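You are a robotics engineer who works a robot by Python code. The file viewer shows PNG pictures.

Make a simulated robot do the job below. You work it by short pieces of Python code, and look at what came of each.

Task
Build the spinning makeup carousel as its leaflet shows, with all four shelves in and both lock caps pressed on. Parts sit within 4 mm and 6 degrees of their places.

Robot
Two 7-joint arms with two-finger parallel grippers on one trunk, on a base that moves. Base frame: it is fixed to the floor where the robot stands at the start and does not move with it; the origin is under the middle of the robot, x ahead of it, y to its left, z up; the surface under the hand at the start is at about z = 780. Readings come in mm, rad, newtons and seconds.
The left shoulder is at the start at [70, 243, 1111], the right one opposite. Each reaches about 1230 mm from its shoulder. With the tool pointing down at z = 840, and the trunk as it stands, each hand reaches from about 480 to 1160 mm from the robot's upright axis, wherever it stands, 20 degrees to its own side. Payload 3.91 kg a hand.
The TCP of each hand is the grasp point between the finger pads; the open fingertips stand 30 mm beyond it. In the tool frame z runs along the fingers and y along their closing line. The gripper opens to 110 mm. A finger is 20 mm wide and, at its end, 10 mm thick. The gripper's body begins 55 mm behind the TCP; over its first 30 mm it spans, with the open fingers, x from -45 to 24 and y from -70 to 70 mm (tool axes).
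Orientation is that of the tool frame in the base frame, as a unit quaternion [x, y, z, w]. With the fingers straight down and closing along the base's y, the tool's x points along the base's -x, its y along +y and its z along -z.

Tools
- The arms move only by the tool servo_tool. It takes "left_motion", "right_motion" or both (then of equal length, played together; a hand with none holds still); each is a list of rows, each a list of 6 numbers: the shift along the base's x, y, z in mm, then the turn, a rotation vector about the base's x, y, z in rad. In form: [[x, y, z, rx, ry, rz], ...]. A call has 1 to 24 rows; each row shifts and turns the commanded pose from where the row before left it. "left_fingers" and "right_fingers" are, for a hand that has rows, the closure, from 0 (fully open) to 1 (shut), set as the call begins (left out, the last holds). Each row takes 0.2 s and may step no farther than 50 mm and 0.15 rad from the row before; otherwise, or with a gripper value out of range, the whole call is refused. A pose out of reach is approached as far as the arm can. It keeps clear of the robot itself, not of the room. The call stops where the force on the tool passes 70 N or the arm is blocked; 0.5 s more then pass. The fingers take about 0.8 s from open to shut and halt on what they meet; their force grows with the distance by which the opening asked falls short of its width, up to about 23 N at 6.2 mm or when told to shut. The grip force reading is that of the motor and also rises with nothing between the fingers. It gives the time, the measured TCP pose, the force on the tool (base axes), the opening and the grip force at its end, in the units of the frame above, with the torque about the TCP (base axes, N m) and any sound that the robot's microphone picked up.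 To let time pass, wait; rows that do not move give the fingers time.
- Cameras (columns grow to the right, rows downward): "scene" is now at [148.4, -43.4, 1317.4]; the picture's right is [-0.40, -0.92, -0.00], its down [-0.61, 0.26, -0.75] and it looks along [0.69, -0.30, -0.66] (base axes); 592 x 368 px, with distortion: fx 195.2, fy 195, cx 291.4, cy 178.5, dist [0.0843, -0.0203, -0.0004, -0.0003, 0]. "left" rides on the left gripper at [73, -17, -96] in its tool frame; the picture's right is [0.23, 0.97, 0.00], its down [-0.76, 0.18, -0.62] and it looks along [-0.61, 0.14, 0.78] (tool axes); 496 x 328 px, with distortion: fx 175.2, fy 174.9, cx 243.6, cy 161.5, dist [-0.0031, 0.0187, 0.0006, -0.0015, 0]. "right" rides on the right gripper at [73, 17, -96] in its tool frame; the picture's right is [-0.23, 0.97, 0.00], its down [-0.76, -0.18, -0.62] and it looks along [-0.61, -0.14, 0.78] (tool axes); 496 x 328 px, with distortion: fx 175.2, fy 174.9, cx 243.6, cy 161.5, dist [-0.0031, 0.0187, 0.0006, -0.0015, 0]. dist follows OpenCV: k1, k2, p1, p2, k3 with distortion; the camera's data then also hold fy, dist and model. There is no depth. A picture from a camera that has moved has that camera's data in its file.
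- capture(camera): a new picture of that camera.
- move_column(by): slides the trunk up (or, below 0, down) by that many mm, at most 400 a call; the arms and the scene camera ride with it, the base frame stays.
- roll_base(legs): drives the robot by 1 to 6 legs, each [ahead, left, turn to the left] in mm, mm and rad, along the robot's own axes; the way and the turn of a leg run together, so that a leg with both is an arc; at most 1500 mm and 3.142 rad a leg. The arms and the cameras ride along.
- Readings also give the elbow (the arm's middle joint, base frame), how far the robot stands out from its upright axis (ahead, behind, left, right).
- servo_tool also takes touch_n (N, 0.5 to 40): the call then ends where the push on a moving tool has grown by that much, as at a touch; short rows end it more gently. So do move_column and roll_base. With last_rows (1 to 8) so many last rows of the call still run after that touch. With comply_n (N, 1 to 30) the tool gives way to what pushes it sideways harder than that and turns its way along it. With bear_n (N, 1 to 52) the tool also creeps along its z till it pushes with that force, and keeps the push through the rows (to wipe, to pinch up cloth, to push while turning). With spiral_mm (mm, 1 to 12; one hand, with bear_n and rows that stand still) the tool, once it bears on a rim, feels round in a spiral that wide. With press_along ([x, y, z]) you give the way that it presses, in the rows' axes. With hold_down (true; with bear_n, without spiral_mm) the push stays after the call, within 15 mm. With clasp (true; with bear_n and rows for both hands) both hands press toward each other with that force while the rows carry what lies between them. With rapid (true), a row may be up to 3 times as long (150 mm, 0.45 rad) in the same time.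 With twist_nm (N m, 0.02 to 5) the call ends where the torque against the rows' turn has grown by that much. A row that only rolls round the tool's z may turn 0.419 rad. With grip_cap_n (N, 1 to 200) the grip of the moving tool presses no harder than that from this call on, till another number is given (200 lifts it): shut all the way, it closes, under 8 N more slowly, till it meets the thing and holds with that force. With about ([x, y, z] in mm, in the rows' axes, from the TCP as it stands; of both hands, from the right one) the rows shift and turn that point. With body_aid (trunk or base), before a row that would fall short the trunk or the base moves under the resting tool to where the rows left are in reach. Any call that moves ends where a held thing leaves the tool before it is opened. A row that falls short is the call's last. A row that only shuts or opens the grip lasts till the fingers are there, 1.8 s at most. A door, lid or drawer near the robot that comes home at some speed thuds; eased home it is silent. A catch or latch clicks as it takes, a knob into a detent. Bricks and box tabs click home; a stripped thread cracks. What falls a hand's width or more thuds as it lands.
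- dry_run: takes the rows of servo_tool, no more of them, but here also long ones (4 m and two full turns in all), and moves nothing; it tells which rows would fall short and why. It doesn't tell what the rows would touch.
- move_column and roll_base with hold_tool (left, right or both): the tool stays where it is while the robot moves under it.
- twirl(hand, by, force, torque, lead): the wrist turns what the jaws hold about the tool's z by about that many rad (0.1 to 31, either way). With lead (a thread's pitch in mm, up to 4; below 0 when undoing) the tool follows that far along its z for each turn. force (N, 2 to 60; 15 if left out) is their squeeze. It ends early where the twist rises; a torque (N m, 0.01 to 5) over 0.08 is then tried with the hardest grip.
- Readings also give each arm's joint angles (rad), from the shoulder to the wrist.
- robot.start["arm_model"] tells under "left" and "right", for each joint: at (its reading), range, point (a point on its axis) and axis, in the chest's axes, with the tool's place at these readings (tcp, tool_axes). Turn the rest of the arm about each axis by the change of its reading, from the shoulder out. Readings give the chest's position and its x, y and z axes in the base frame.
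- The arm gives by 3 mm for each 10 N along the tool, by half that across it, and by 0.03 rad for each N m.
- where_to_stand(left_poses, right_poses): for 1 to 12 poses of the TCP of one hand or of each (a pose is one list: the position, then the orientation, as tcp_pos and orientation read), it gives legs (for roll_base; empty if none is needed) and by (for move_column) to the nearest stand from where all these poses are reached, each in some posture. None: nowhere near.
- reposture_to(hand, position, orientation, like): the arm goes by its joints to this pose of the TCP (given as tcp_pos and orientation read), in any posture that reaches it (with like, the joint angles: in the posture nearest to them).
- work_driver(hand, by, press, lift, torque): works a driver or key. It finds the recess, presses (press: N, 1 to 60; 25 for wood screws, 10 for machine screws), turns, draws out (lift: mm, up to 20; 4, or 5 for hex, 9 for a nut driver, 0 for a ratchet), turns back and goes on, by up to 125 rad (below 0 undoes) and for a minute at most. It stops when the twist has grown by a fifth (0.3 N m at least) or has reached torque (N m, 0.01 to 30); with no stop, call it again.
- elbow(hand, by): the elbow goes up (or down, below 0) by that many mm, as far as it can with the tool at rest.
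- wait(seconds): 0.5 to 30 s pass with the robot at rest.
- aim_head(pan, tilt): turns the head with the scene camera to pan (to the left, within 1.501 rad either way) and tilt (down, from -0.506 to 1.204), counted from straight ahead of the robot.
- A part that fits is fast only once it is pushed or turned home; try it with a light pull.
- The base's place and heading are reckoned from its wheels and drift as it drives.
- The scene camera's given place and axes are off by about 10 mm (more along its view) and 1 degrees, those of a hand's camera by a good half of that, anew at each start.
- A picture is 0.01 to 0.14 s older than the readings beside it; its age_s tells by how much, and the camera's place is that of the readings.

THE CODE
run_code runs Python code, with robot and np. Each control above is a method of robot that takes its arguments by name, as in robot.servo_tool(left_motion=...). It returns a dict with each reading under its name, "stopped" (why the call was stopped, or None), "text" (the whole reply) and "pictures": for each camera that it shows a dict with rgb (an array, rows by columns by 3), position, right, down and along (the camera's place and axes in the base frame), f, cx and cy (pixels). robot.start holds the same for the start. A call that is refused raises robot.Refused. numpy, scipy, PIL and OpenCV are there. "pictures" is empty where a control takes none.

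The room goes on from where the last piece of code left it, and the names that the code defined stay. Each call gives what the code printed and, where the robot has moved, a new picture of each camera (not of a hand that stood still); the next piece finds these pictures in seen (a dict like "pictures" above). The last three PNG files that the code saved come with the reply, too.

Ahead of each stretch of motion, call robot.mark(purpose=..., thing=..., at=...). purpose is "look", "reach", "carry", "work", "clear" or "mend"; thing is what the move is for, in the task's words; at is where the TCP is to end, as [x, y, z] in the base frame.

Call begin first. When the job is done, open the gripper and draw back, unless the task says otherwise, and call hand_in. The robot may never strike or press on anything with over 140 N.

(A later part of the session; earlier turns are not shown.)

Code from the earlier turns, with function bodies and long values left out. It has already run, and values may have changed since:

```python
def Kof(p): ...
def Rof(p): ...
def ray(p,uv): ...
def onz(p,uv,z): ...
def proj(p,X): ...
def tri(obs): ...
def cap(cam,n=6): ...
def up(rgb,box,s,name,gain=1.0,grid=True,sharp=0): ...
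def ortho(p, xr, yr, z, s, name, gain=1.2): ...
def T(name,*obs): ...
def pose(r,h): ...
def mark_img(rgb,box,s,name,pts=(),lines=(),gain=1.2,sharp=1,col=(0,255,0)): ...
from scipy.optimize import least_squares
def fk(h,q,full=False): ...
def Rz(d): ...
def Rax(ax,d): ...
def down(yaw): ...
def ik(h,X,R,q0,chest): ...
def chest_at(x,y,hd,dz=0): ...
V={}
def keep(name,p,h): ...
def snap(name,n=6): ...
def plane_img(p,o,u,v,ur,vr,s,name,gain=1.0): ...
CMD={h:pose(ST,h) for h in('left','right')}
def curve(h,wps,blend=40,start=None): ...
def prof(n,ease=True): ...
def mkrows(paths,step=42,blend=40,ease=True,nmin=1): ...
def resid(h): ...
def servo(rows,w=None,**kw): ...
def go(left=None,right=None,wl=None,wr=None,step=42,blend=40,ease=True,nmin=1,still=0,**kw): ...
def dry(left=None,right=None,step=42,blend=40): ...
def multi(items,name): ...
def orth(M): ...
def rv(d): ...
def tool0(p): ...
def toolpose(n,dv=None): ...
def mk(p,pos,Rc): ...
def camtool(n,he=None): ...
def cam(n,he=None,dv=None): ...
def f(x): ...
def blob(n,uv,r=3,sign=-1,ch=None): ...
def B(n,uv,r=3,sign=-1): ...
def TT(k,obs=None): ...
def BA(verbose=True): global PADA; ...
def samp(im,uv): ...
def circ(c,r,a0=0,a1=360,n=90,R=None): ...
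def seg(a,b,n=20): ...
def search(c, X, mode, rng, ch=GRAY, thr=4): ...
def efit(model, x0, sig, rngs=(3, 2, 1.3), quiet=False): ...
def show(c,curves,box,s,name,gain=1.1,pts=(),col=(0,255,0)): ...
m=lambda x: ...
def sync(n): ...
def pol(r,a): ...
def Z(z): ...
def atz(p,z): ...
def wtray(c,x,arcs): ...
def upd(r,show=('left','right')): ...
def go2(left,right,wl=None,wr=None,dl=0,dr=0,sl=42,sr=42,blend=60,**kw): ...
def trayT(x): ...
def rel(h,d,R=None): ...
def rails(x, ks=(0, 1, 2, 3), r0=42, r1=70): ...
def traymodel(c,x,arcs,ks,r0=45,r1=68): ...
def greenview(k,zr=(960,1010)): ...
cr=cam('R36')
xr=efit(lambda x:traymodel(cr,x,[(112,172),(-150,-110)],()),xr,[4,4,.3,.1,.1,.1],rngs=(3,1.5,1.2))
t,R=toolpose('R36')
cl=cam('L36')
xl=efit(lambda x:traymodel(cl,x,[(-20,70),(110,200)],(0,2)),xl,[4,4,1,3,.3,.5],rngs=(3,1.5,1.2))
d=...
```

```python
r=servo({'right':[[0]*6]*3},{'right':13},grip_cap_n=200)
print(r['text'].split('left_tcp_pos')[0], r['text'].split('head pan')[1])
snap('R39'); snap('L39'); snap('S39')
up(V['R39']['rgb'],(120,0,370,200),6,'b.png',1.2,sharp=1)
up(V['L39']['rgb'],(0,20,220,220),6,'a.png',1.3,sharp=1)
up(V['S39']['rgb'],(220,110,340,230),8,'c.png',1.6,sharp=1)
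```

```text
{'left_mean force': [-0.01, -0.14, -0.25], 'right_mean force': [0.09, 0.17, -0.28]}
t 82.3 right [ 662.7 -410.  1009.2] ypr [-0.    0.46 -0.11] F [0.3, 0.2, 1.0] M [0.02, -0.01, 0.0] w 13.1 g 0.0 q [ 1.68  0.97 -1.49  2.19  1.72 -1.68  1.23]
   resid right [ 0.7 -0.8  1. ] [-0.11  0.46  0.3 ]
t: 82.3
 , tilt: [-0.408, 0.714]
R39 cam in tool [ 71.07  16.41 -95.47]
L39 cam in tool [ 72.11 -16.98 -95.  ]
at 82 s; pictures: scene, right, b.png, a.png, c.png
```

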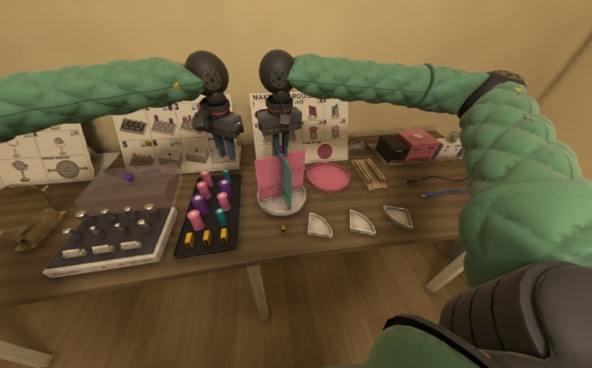

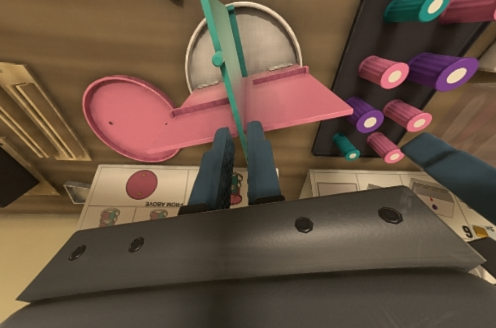

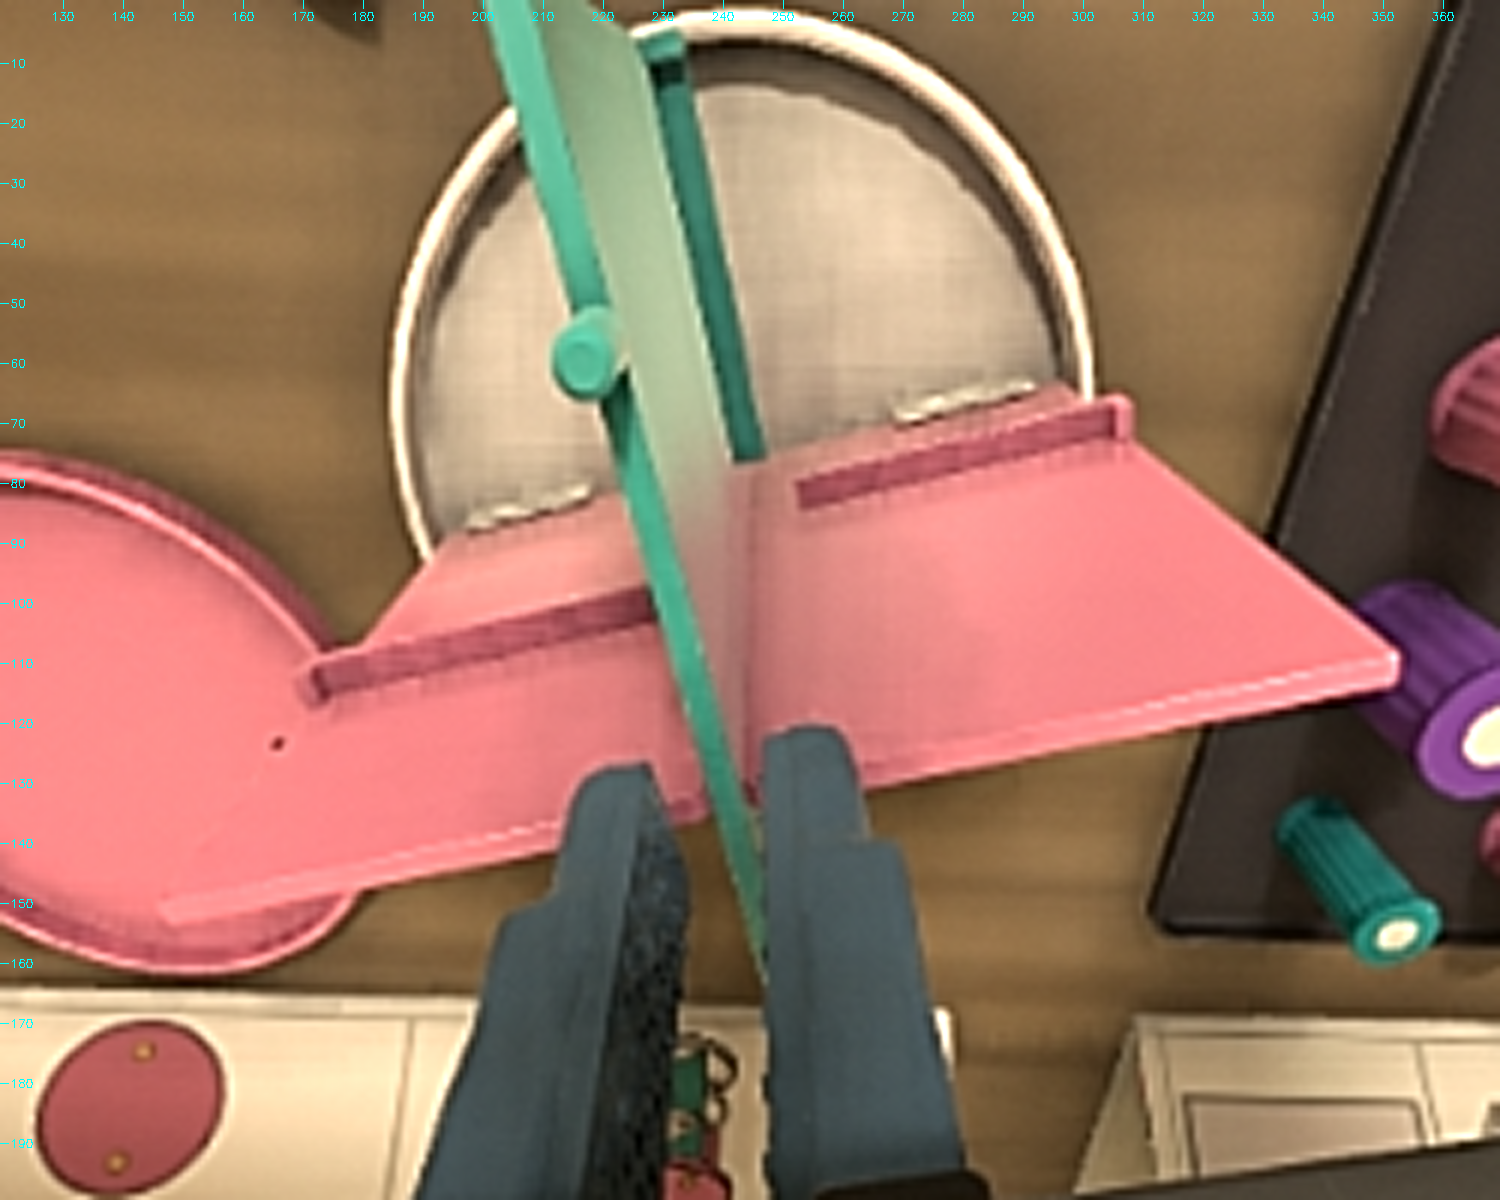

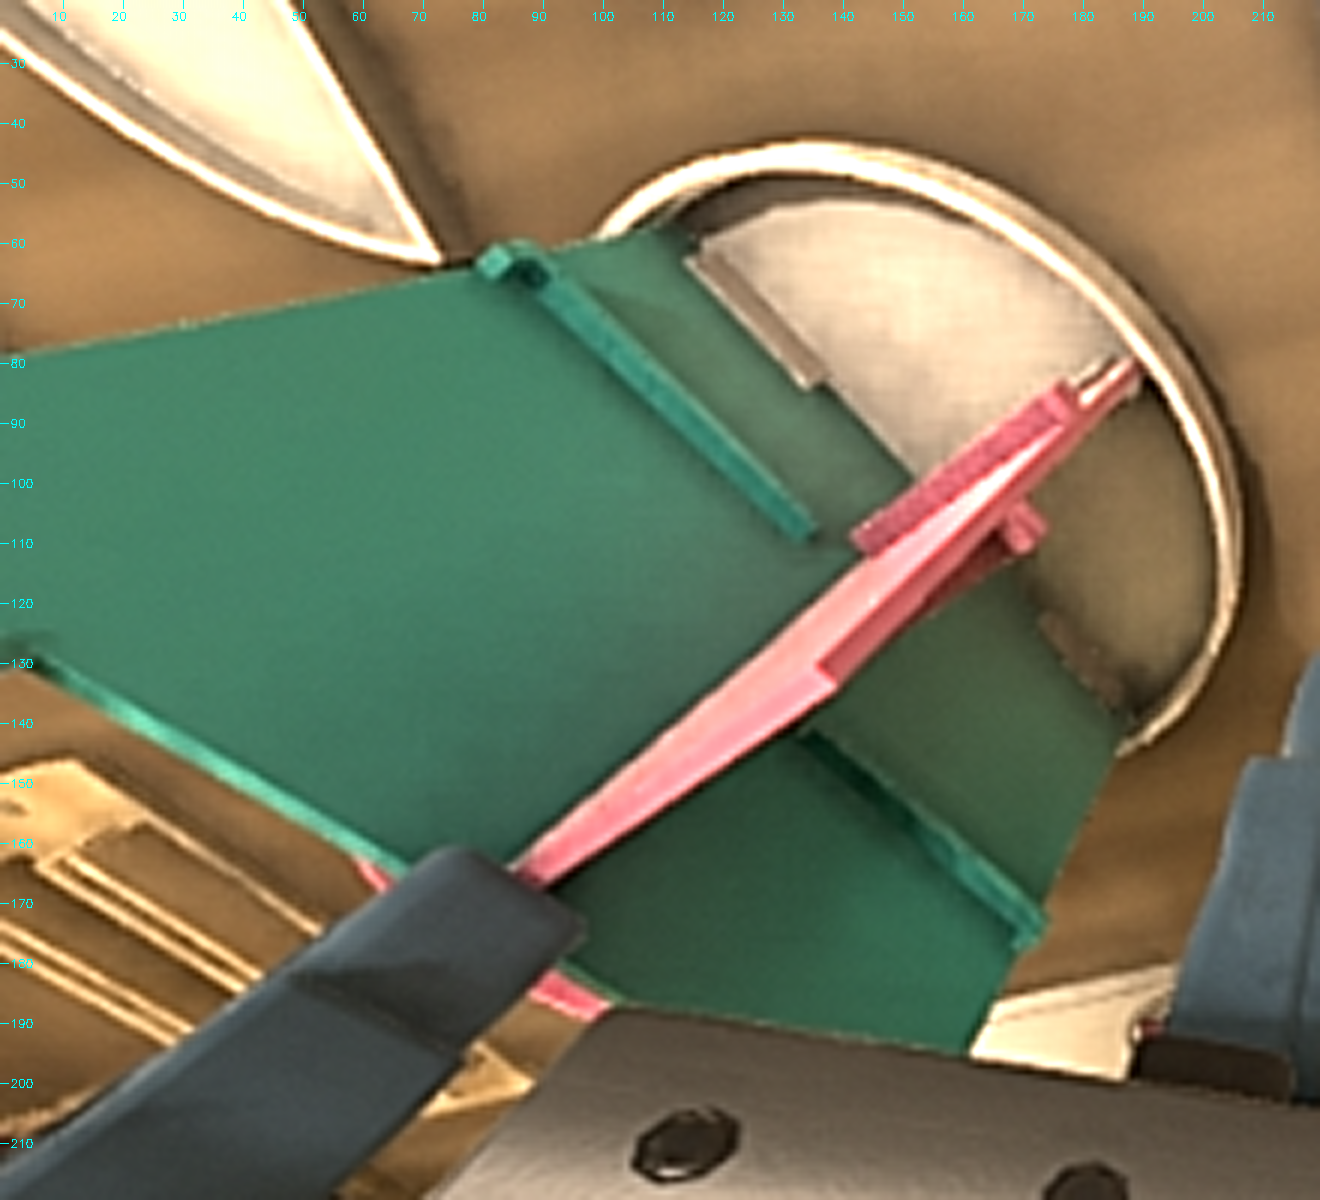

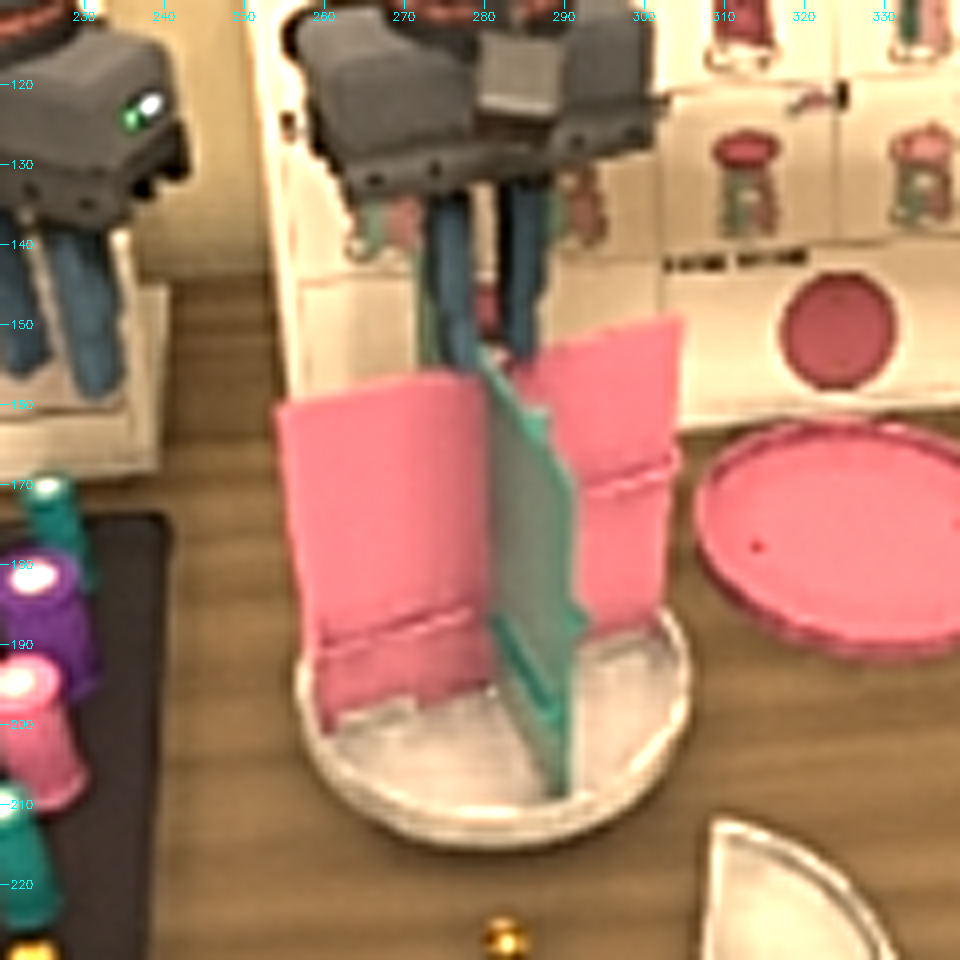

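```python
cl=cam('L39')
xl=efit(lambda x:traymodel(cl,x,[(5,80),(100,175)],()),xl,[4,4,.3,.1,.1,.1],rngs=(3,1.5,1.2))
plane_img(cl,(xl[0],xl[1]+2,0),(1,0,0),(0,0,1),(-100,100),(785,995),6,'a.png',1.4)
ortho(cam('S39'),(370,590),(-830,-330),795,3.5,'b.png',1.2)
up(V['R17']['rgb'],(210,150,270,200),14,'c.png',1.4,sharp=1)
```

```text
fit [ 664.21 -410.03  809.95   -0.52    4.9     0.41] sd [0.07 0.11 0.28 0.1  0.1  0.1 ] n 98 of 100 mad 0.1
at 82 s; pictures: a.png, b.png, c.png
```

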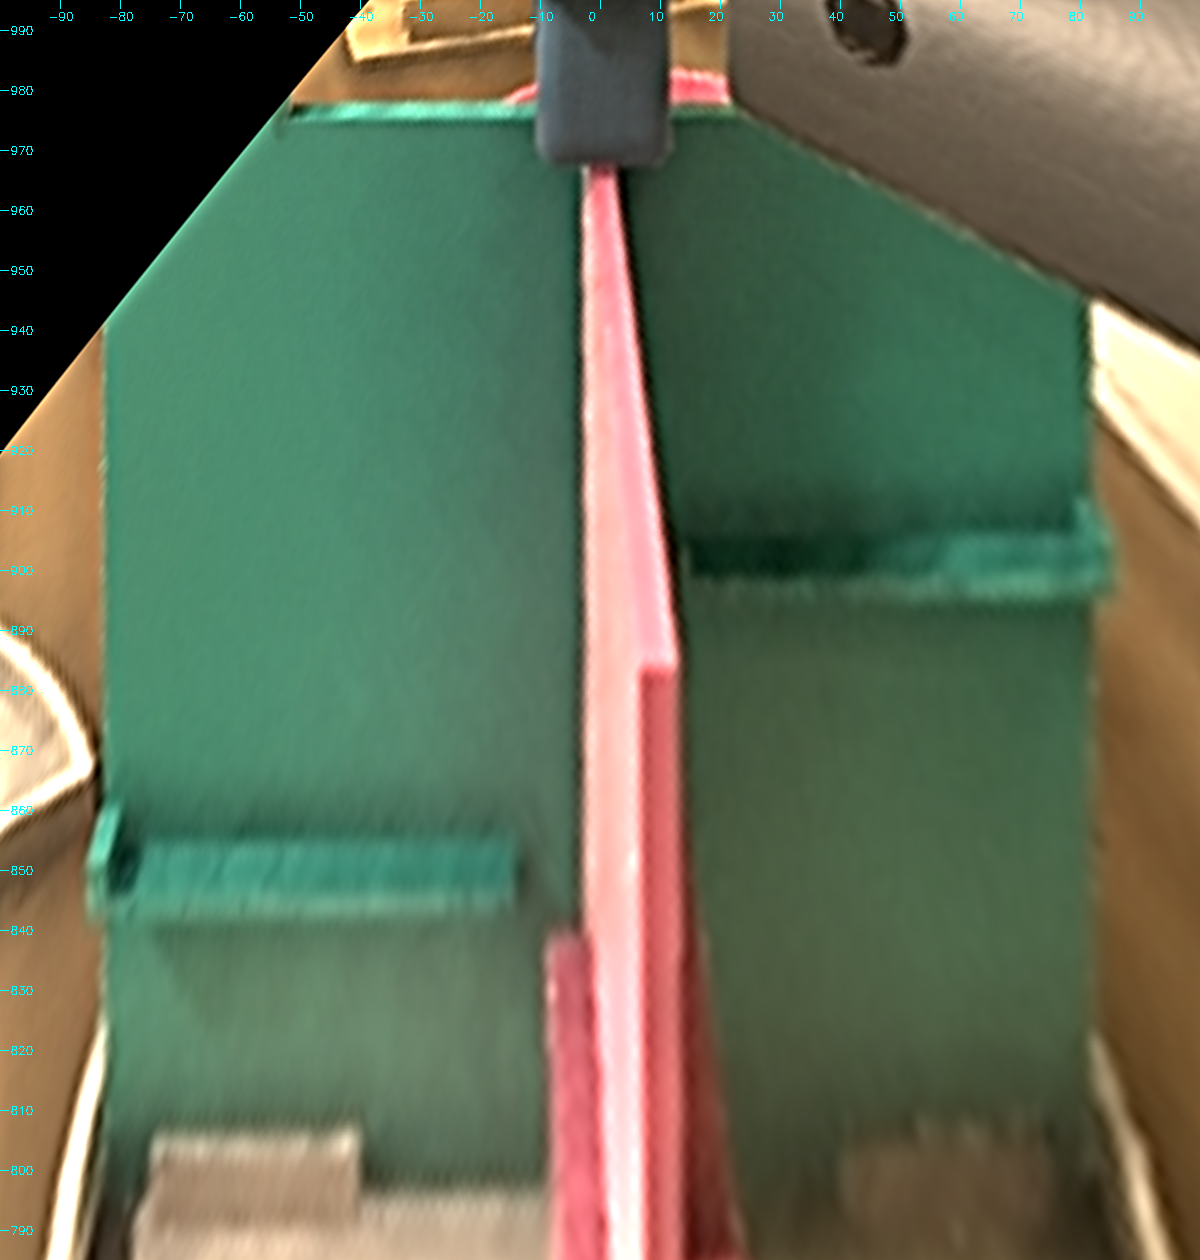

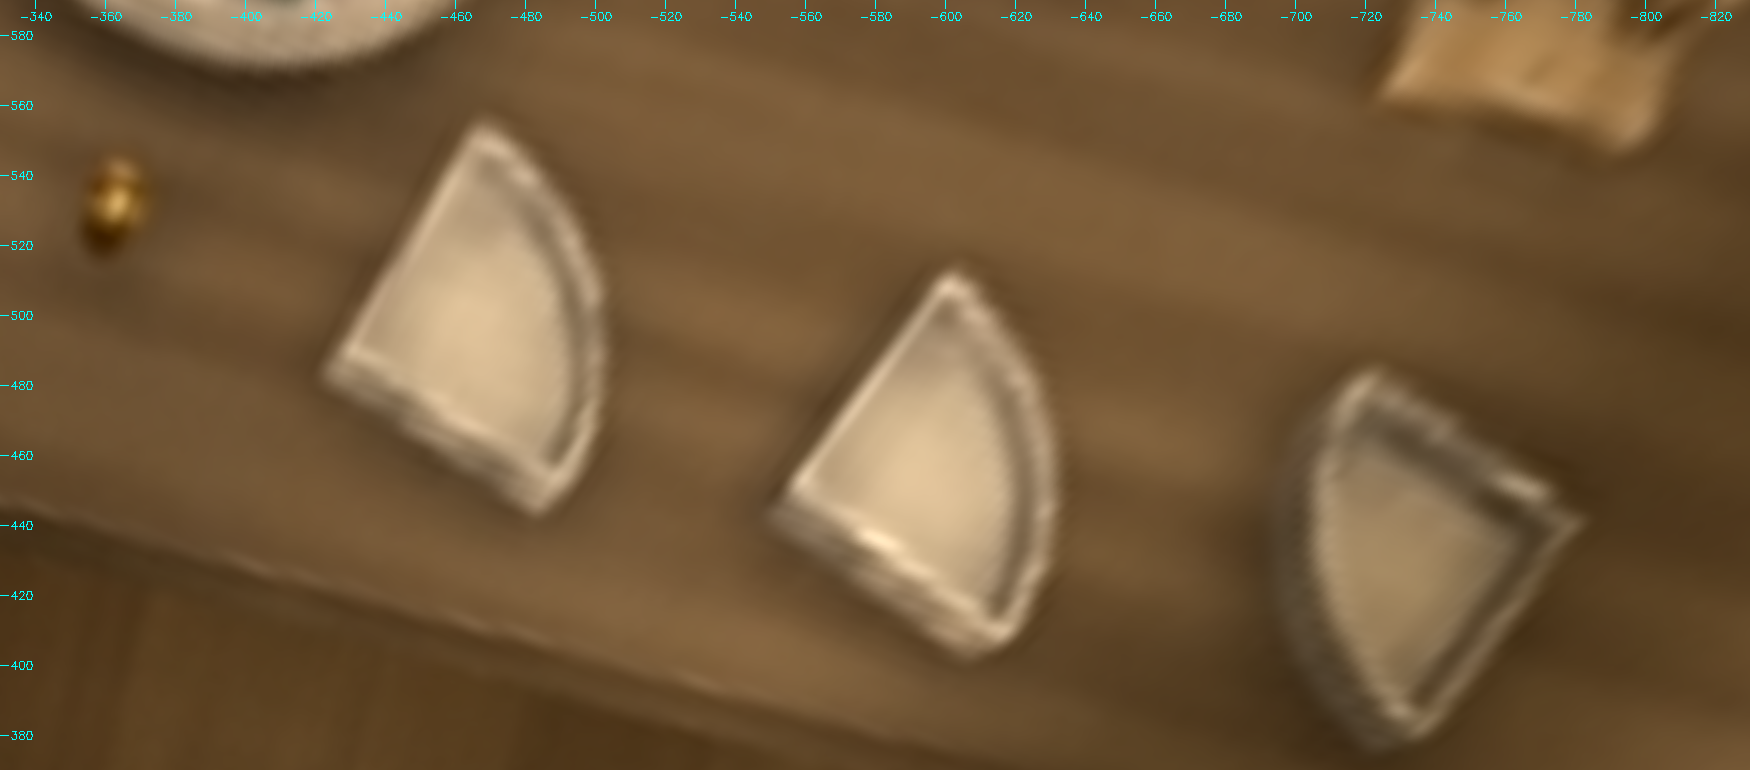

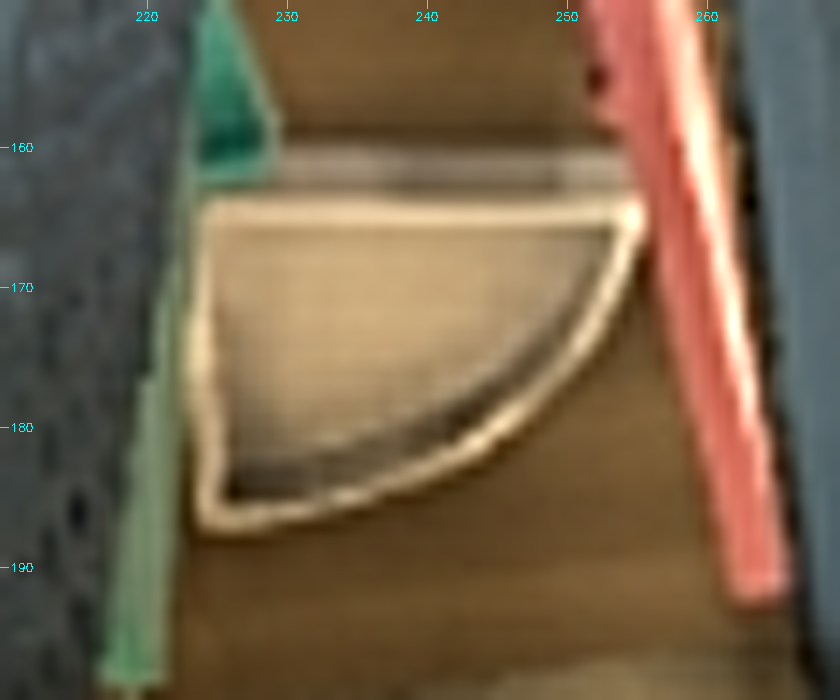

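```python
def sym(n,up_,um):
    ct=camtool(n); s=least_squares(lambda x:np.r_[proj(ct,x)[0]-up_,proj(ct,x*[1,-1,1])[0]-um],[20,55,-58.]); print(n,s.x,s.fun)
sym('R1',(407,186),(77,230.5)); sym('R1',(487,259),(15,299))
sym('L1',(370,224),(100,188)); sym('L1',(404.5,280),(53,239))
def shelf_curves(x,a=4.5,Rr=76.5,R=None,m=4):
    # x: virtual centre xyz (rim top), bisector angle
    R=Rz(x[3]) if R is None else R; L=np.sqrt(Rr**2-a*a); o=np.array(x[:3]); ha=45-np.degrees(np.arcsin(a/Rr))
    f=lambda P_:o+P_@R.T
    return [f(seg((a+m,a,0),(L-m,a,0),16)@Rz(-45).T),f(seg((a,a+m,0),(a,L-m,0),16)@Rz(-45).T),f(circ((0,0,0),Rr,-ha+m*.75,ha-m*.75,24))]
SH={}
cs=cam('S1')
for k,(cx,cy,an) in {1:(489,-428,-77),2:(450,-556,-81),3:(441,-781,100)}.items():
    o=np.array([cx,cy,795.])-pol(5,an)
    SH[k]=efit(lambda x:[(cs,X,'r') for X in shelf_curves(x)],np.r_[o,an],[5,5,.5,6],rngs=(2,1.5,1.2))
c17,c1=cam('R17'),cam('R1')
P_=onz(c17,[(224.8,164.8),(254.5,165),(224.8,186.5)],794); print(P_)
d=(P_[1]+P_[2])/2-P_[0]; an=np.degrees(np.arctan2(d[1],d[0]))
SH[4]=efit(lambda x:[(c,X,'r') for X in shelf_curves(x) for c in(c17,c1)],np.r_[P_[0]-pol(6.4,an),an],[5,5,2,6],rngs=(2,1.5,1.2))
up(V['R33']['rgb'],(320,60,496,210),8,'a.png',1.6,sharp=1)
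c=cam('S20'); t,R=toolpose('R20')
def box(x0,x1,y0,y1,z0,z1):
    P_=np.array([(x0,y0,z0),(x1,y0,z0),(x1,y1,z0),(x0,y1,z0),(x0,y0,z0),(x0,y0,z1),(x1,y0,z1),(x1,y0,z0),(x1,y0,z1),(x1,y1,z1),(x1,y1,z0),(x1,y1,z1),(x0,y1,z1),(x0,y1,z0),(x0,y1,z1),(x0,y0,z1)],float); return P_
show(c,[box(-20,22,-55,55,-57,-105)@R.T+t],(245,95,325,170),14,'b.png',1.9)
```

```text
R1 [ 20.41  54.89 -53.54] [-0.11 -0.89  0.18  1.16]
R1 [ 21.51  54.08 -72.55] [ 0.   -0.36  0.09  0.51]
L1 [ 18.94  56.81 -50.62] [-0.49  3.    0.35 -2.43]
L1 [ 21.98  53.95 -72.  ] [ 0.14 -0.9  -0.05  0.69]
fit [ 490.87 -424.07  794.76  -77.71] sd [0.58 0.33 0.57 0.47] n 56 of 56 mad 0.1
fit [ 450.97 -552.32  794.97  -80.09] sd [0.57 0.41 0.49 0.49] n 56 of 56 mad 0.1
fit [ 442.58 -785.78  794.81  100.01] sd [0.63 0.59 0.54 0.54] n 56 of 56 mad 0.11
[[ 808.82 -897.77  794.  ]
 [ 840.   -838.98  794.  ]
 [ 869.   -934.59  794.  ]]
fit [ 802.78 -904.86  789.9    16.94] sd [0.5  0.32 0.58 0.29] n 110 of 112 mad 0.12
at 82 s; pictures: a.png, b.png
```

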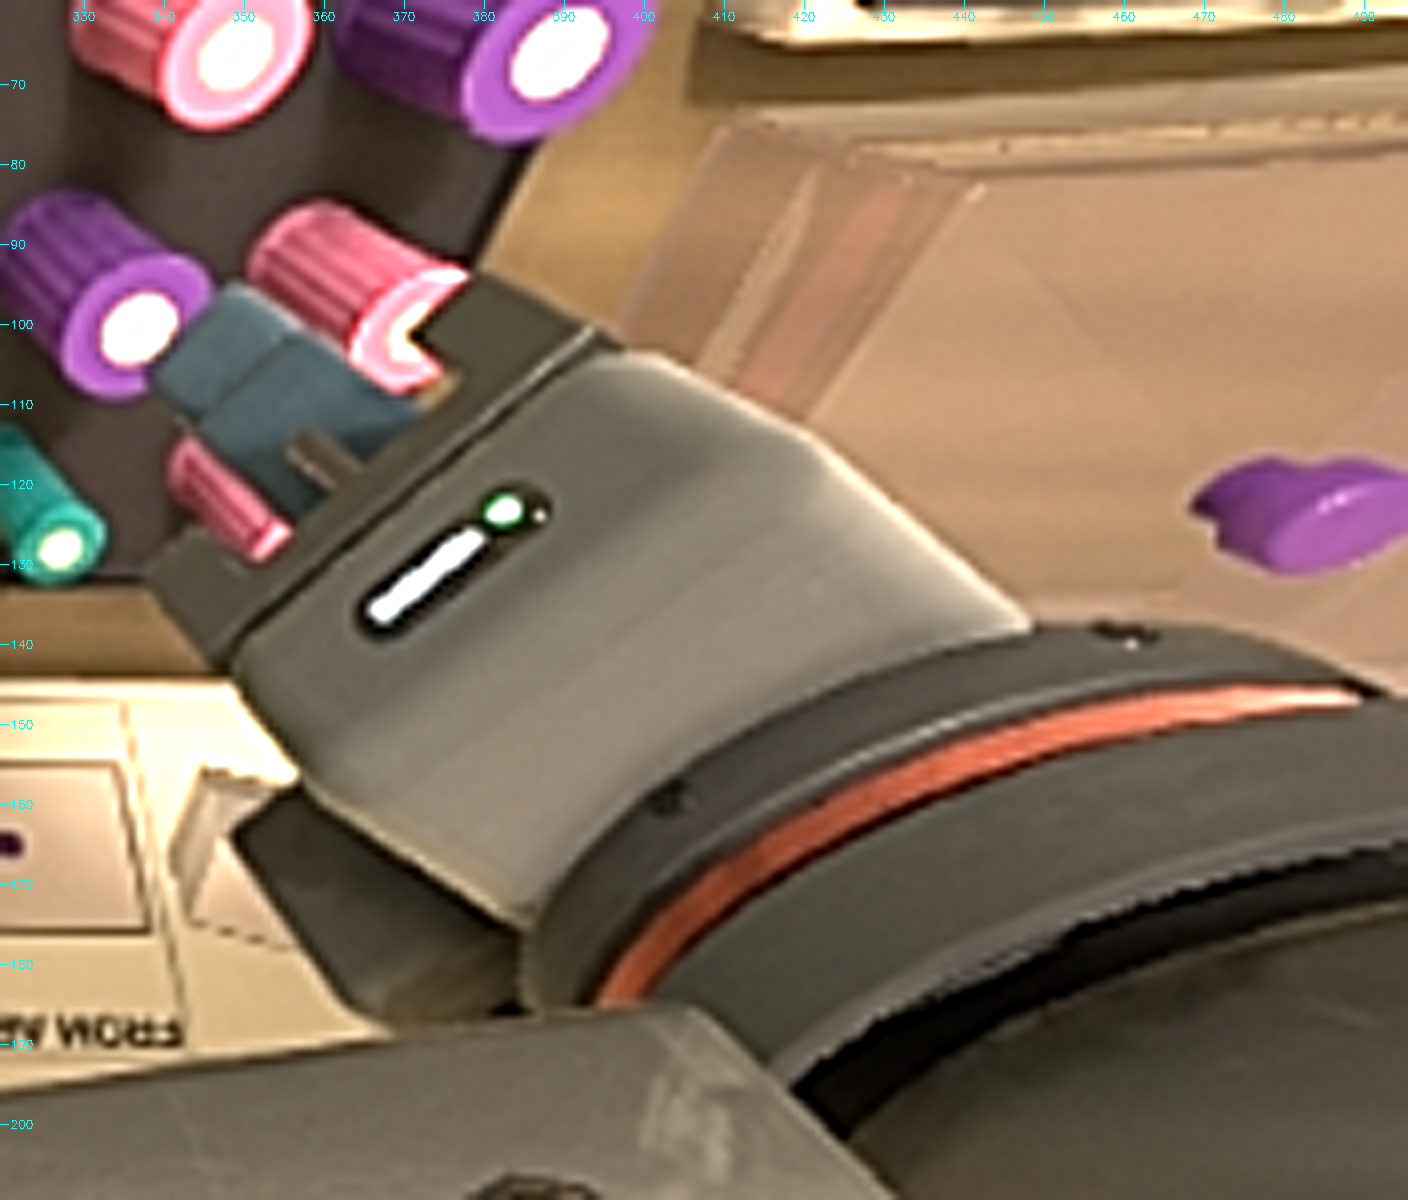

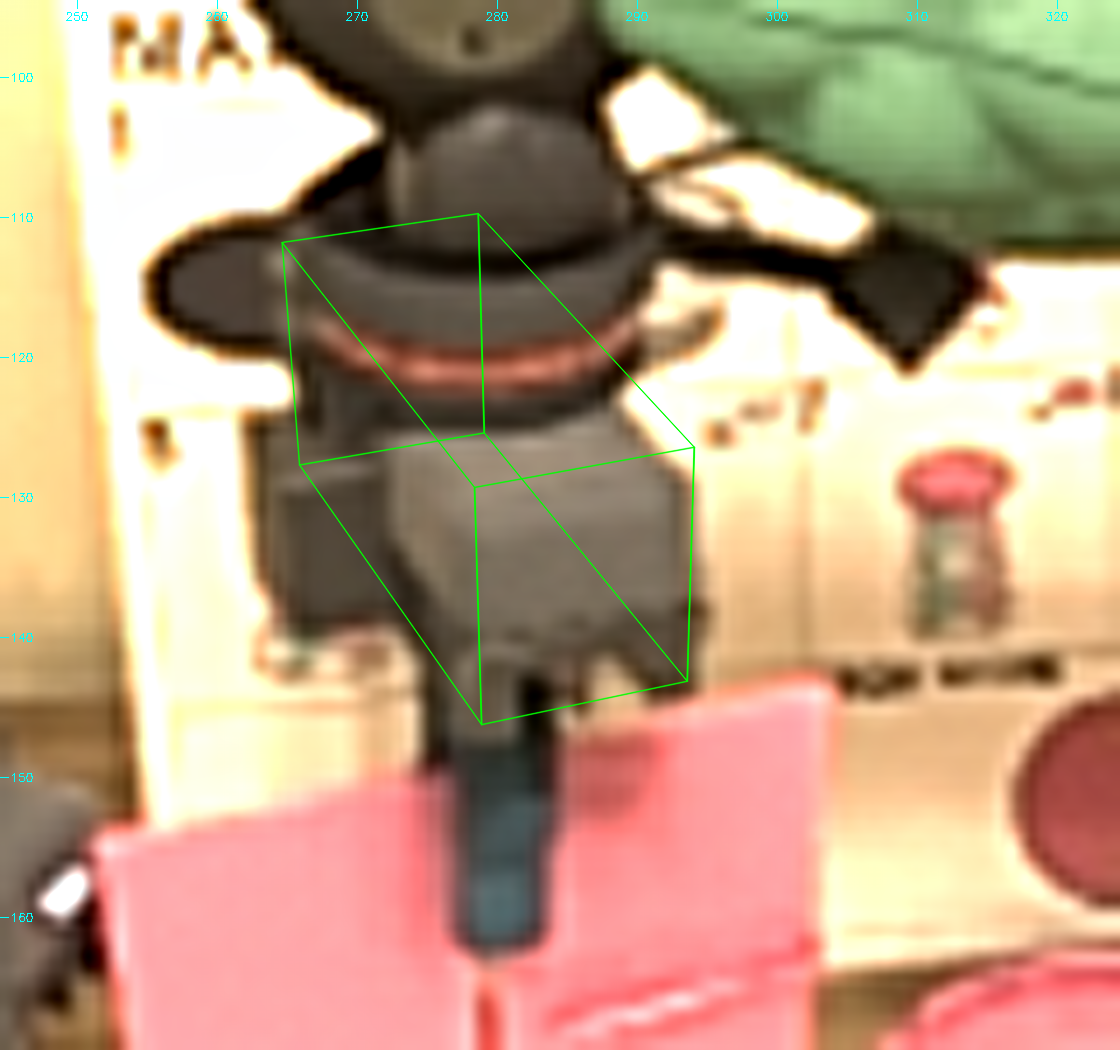

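```python
TT('axle',[('S0',(97,204.5)),('L0',(422,96.3))]);TT('mirror edge',[('S0',(102.5,198.5)),('L0',(407.5,107.5))]);TT('stud',[('S0',(30.5,211)),('L0',(448,141))])
print(onz(cam('S0'),(80.5,237.5),785),onz(cam('L0'),(431,78),785))
TT('lidknob',[B('L0',(268,136),9,-1),B('L1',(359.5,136),10,-1)])
TT('lidcorner',[('L0',(287,171)),('L1',(385,168))])
multi([('L12',(290,25,335,70),10,1.3),('L15',(380,50,445,105),8,1.3),('L16',(392,55,457,110),8,1.3),('R26',(318,78,352,112),12,1.3)],'a.png')
up(V['L1']['rgb'],(270,40,496,220),6,'b.png',1.2,sharp=1)
def shelf_grip(x,sgn,dz=21.5):
    return np.array(x[:3])+pol(76.3,x[3])+Z(dz),down(x[3]-90*sgn)
g3,R3_=shelf_grip(SH[3],1); print(g3)
dry(left=[((640,-100,1040),down(-20)),((620,300,1040),down(0)),((680,385,960),down(0))],right=[rel('right',(0,0,40)),(atz(g3,980),R3_),(atz(g3,860),None),(g3,None)])
```

```text
axle [724.54 302.12 865.86] [[-0.2, -0.1], [-0.3, -0.1]]
mirror edge [748.64 295.58 864.22] [[-0.2, -0.1], [-0.3, -0.1]]
stud [802.91 480.31 836.79] [[0.1, 0.0], [0.1, 0.1]]
[[695.67 372.05 785.  ]] [[695.71 369.67 785.  ]]
lidknob [873.98  38.71 860.1 ] [[-0.0, 1.0], [0.1, -1.0]]
lidcorner [903.27  87.53 939.08] [[-0.1, -1.5], [0.1, 1.5]]
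[ 429.32 -710.64  816.31]
every row is in reach
at 82 s; pictures: scene, a.png, b.png
```

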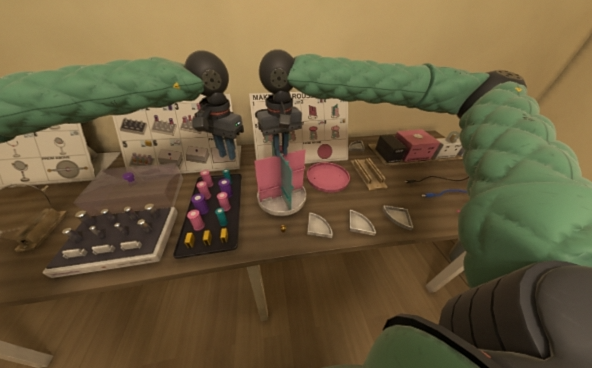

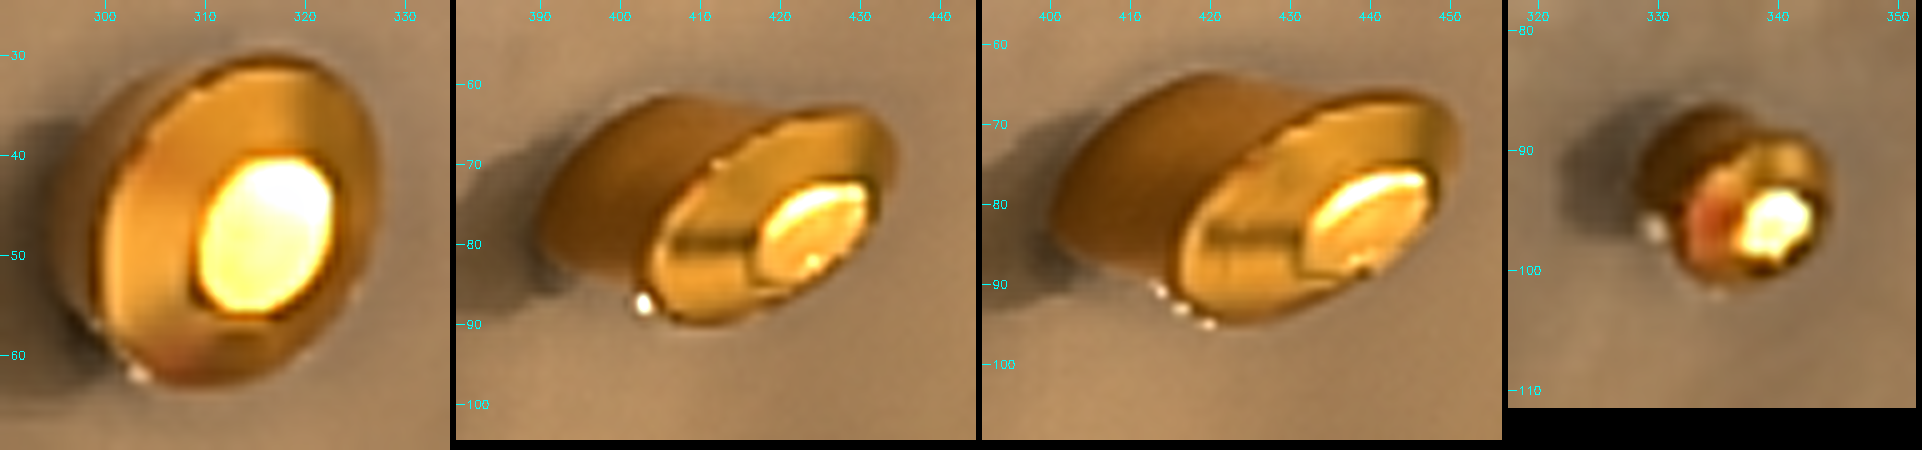

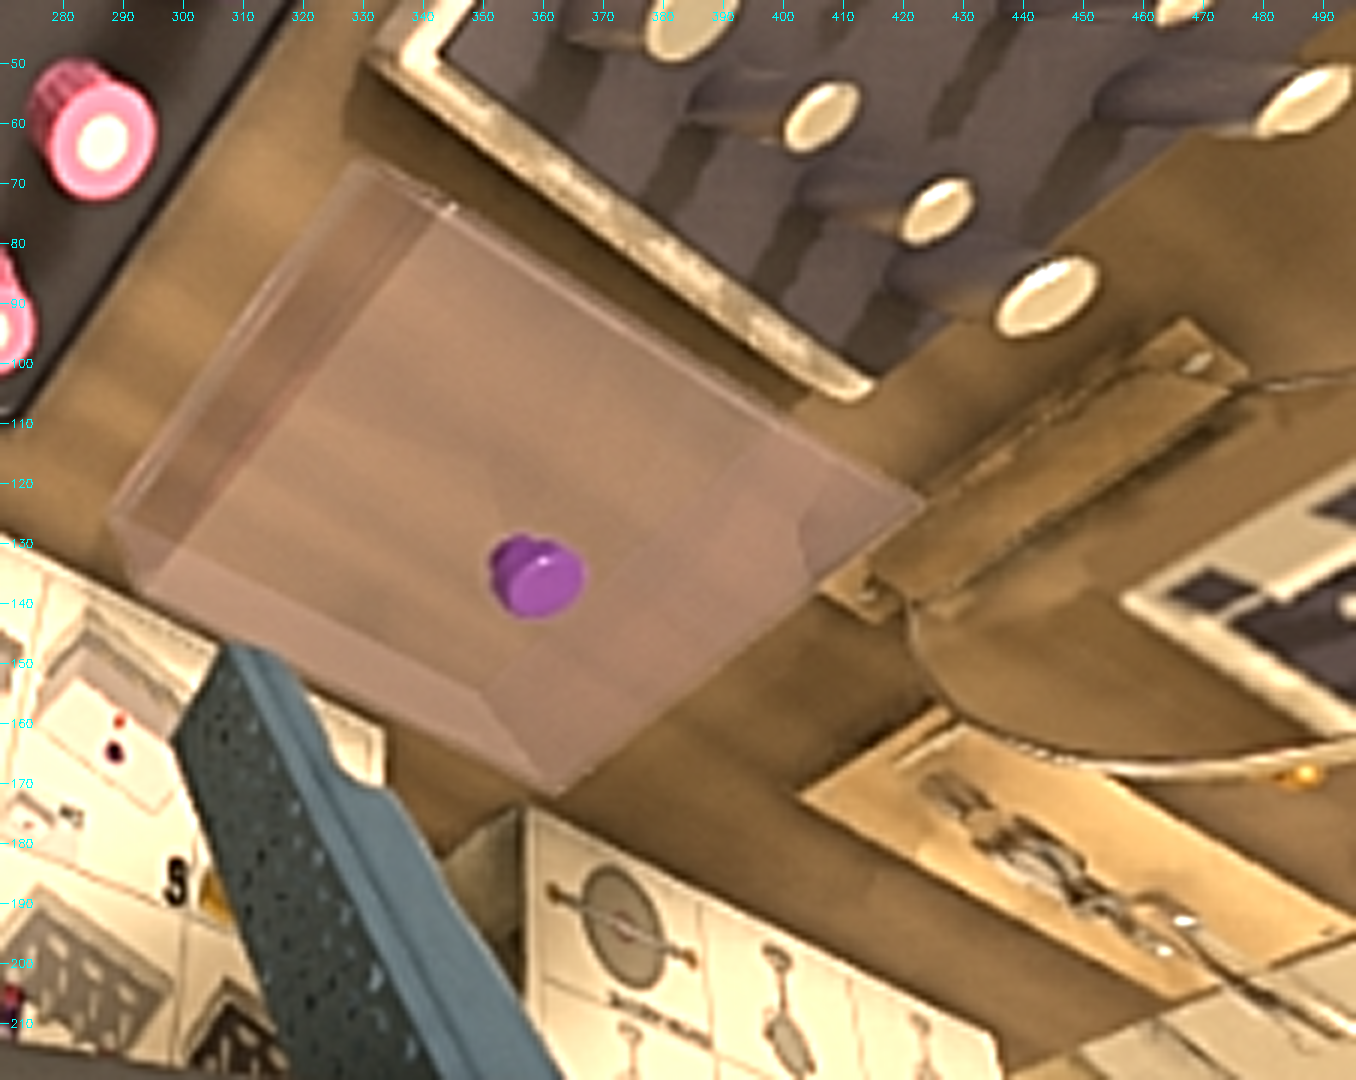

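```python
CMD['right']=((toolpose('R39')[0]+CMD['right'][0])/2,CMD['right'][1])
Lp=[((650,-100,1030),down(-20)),((630,300,1020),down(-10)),((690,372,900),down(-12))]
Rp=[rel('right',(0,0,36)),(atz(g3,985),R3_),(atz(g3,855),None)]
dry(left=Lp+[((696,371,815),None)])
robot.mark(purpose='reach',thing='first shelf (the left hand goes to the far lock cap)',at=g3.tolist())
r=go2(Lp,Rp,wl=44,wr=20,sl=46,sr=38,blend=50)
snap('R40');snap('L40');snap('S40')
c=cam('R40'); show(c,shelf_curves(SH[3]),(100,0,330,200),6,'a.png',1.1)
c=cam('L40'); show(c,[circ((696,371,780),9)],(160,0,400,220),5,'b.png',1.2)
```

```text
every row is in reach
rows 18
t 87.0 left [688.1 372.2 901.8] ypr [-12.17   0.25   0.2 ] F [-0.3, -0.1, 0.8] M [0.02, 0.0, -0.02] w 44.0 g 0.2 q [ 1.52  1.44 -1.55  1.94 -1.59  1.55 -2.85]
t 87.0 right [ 427.8 -710.9  855.4] ypr [ 9.87  0.01 -0.11] F [-0.5, -0.3, 0.8] M [0.02, 0.04, 0.01] w 19.8 g 0.0 q [ 1.52  1.87 -1.7   2.47  1.44 -1.45  0.44]
   resid left [-1.9  0.2  1.8] [ 0.25  0.2  -0.17]
   resid right [-1.52 -0.26  0.4 ] [-0.11 -0.01 -0.14]
R40 cam in tool [ 71.78  15.54 -96.02]
L40 cam in tool [ 73.4  -17.04 -95.14]
at 87 s; pictures: scene, right, left, a.png, b.png
```

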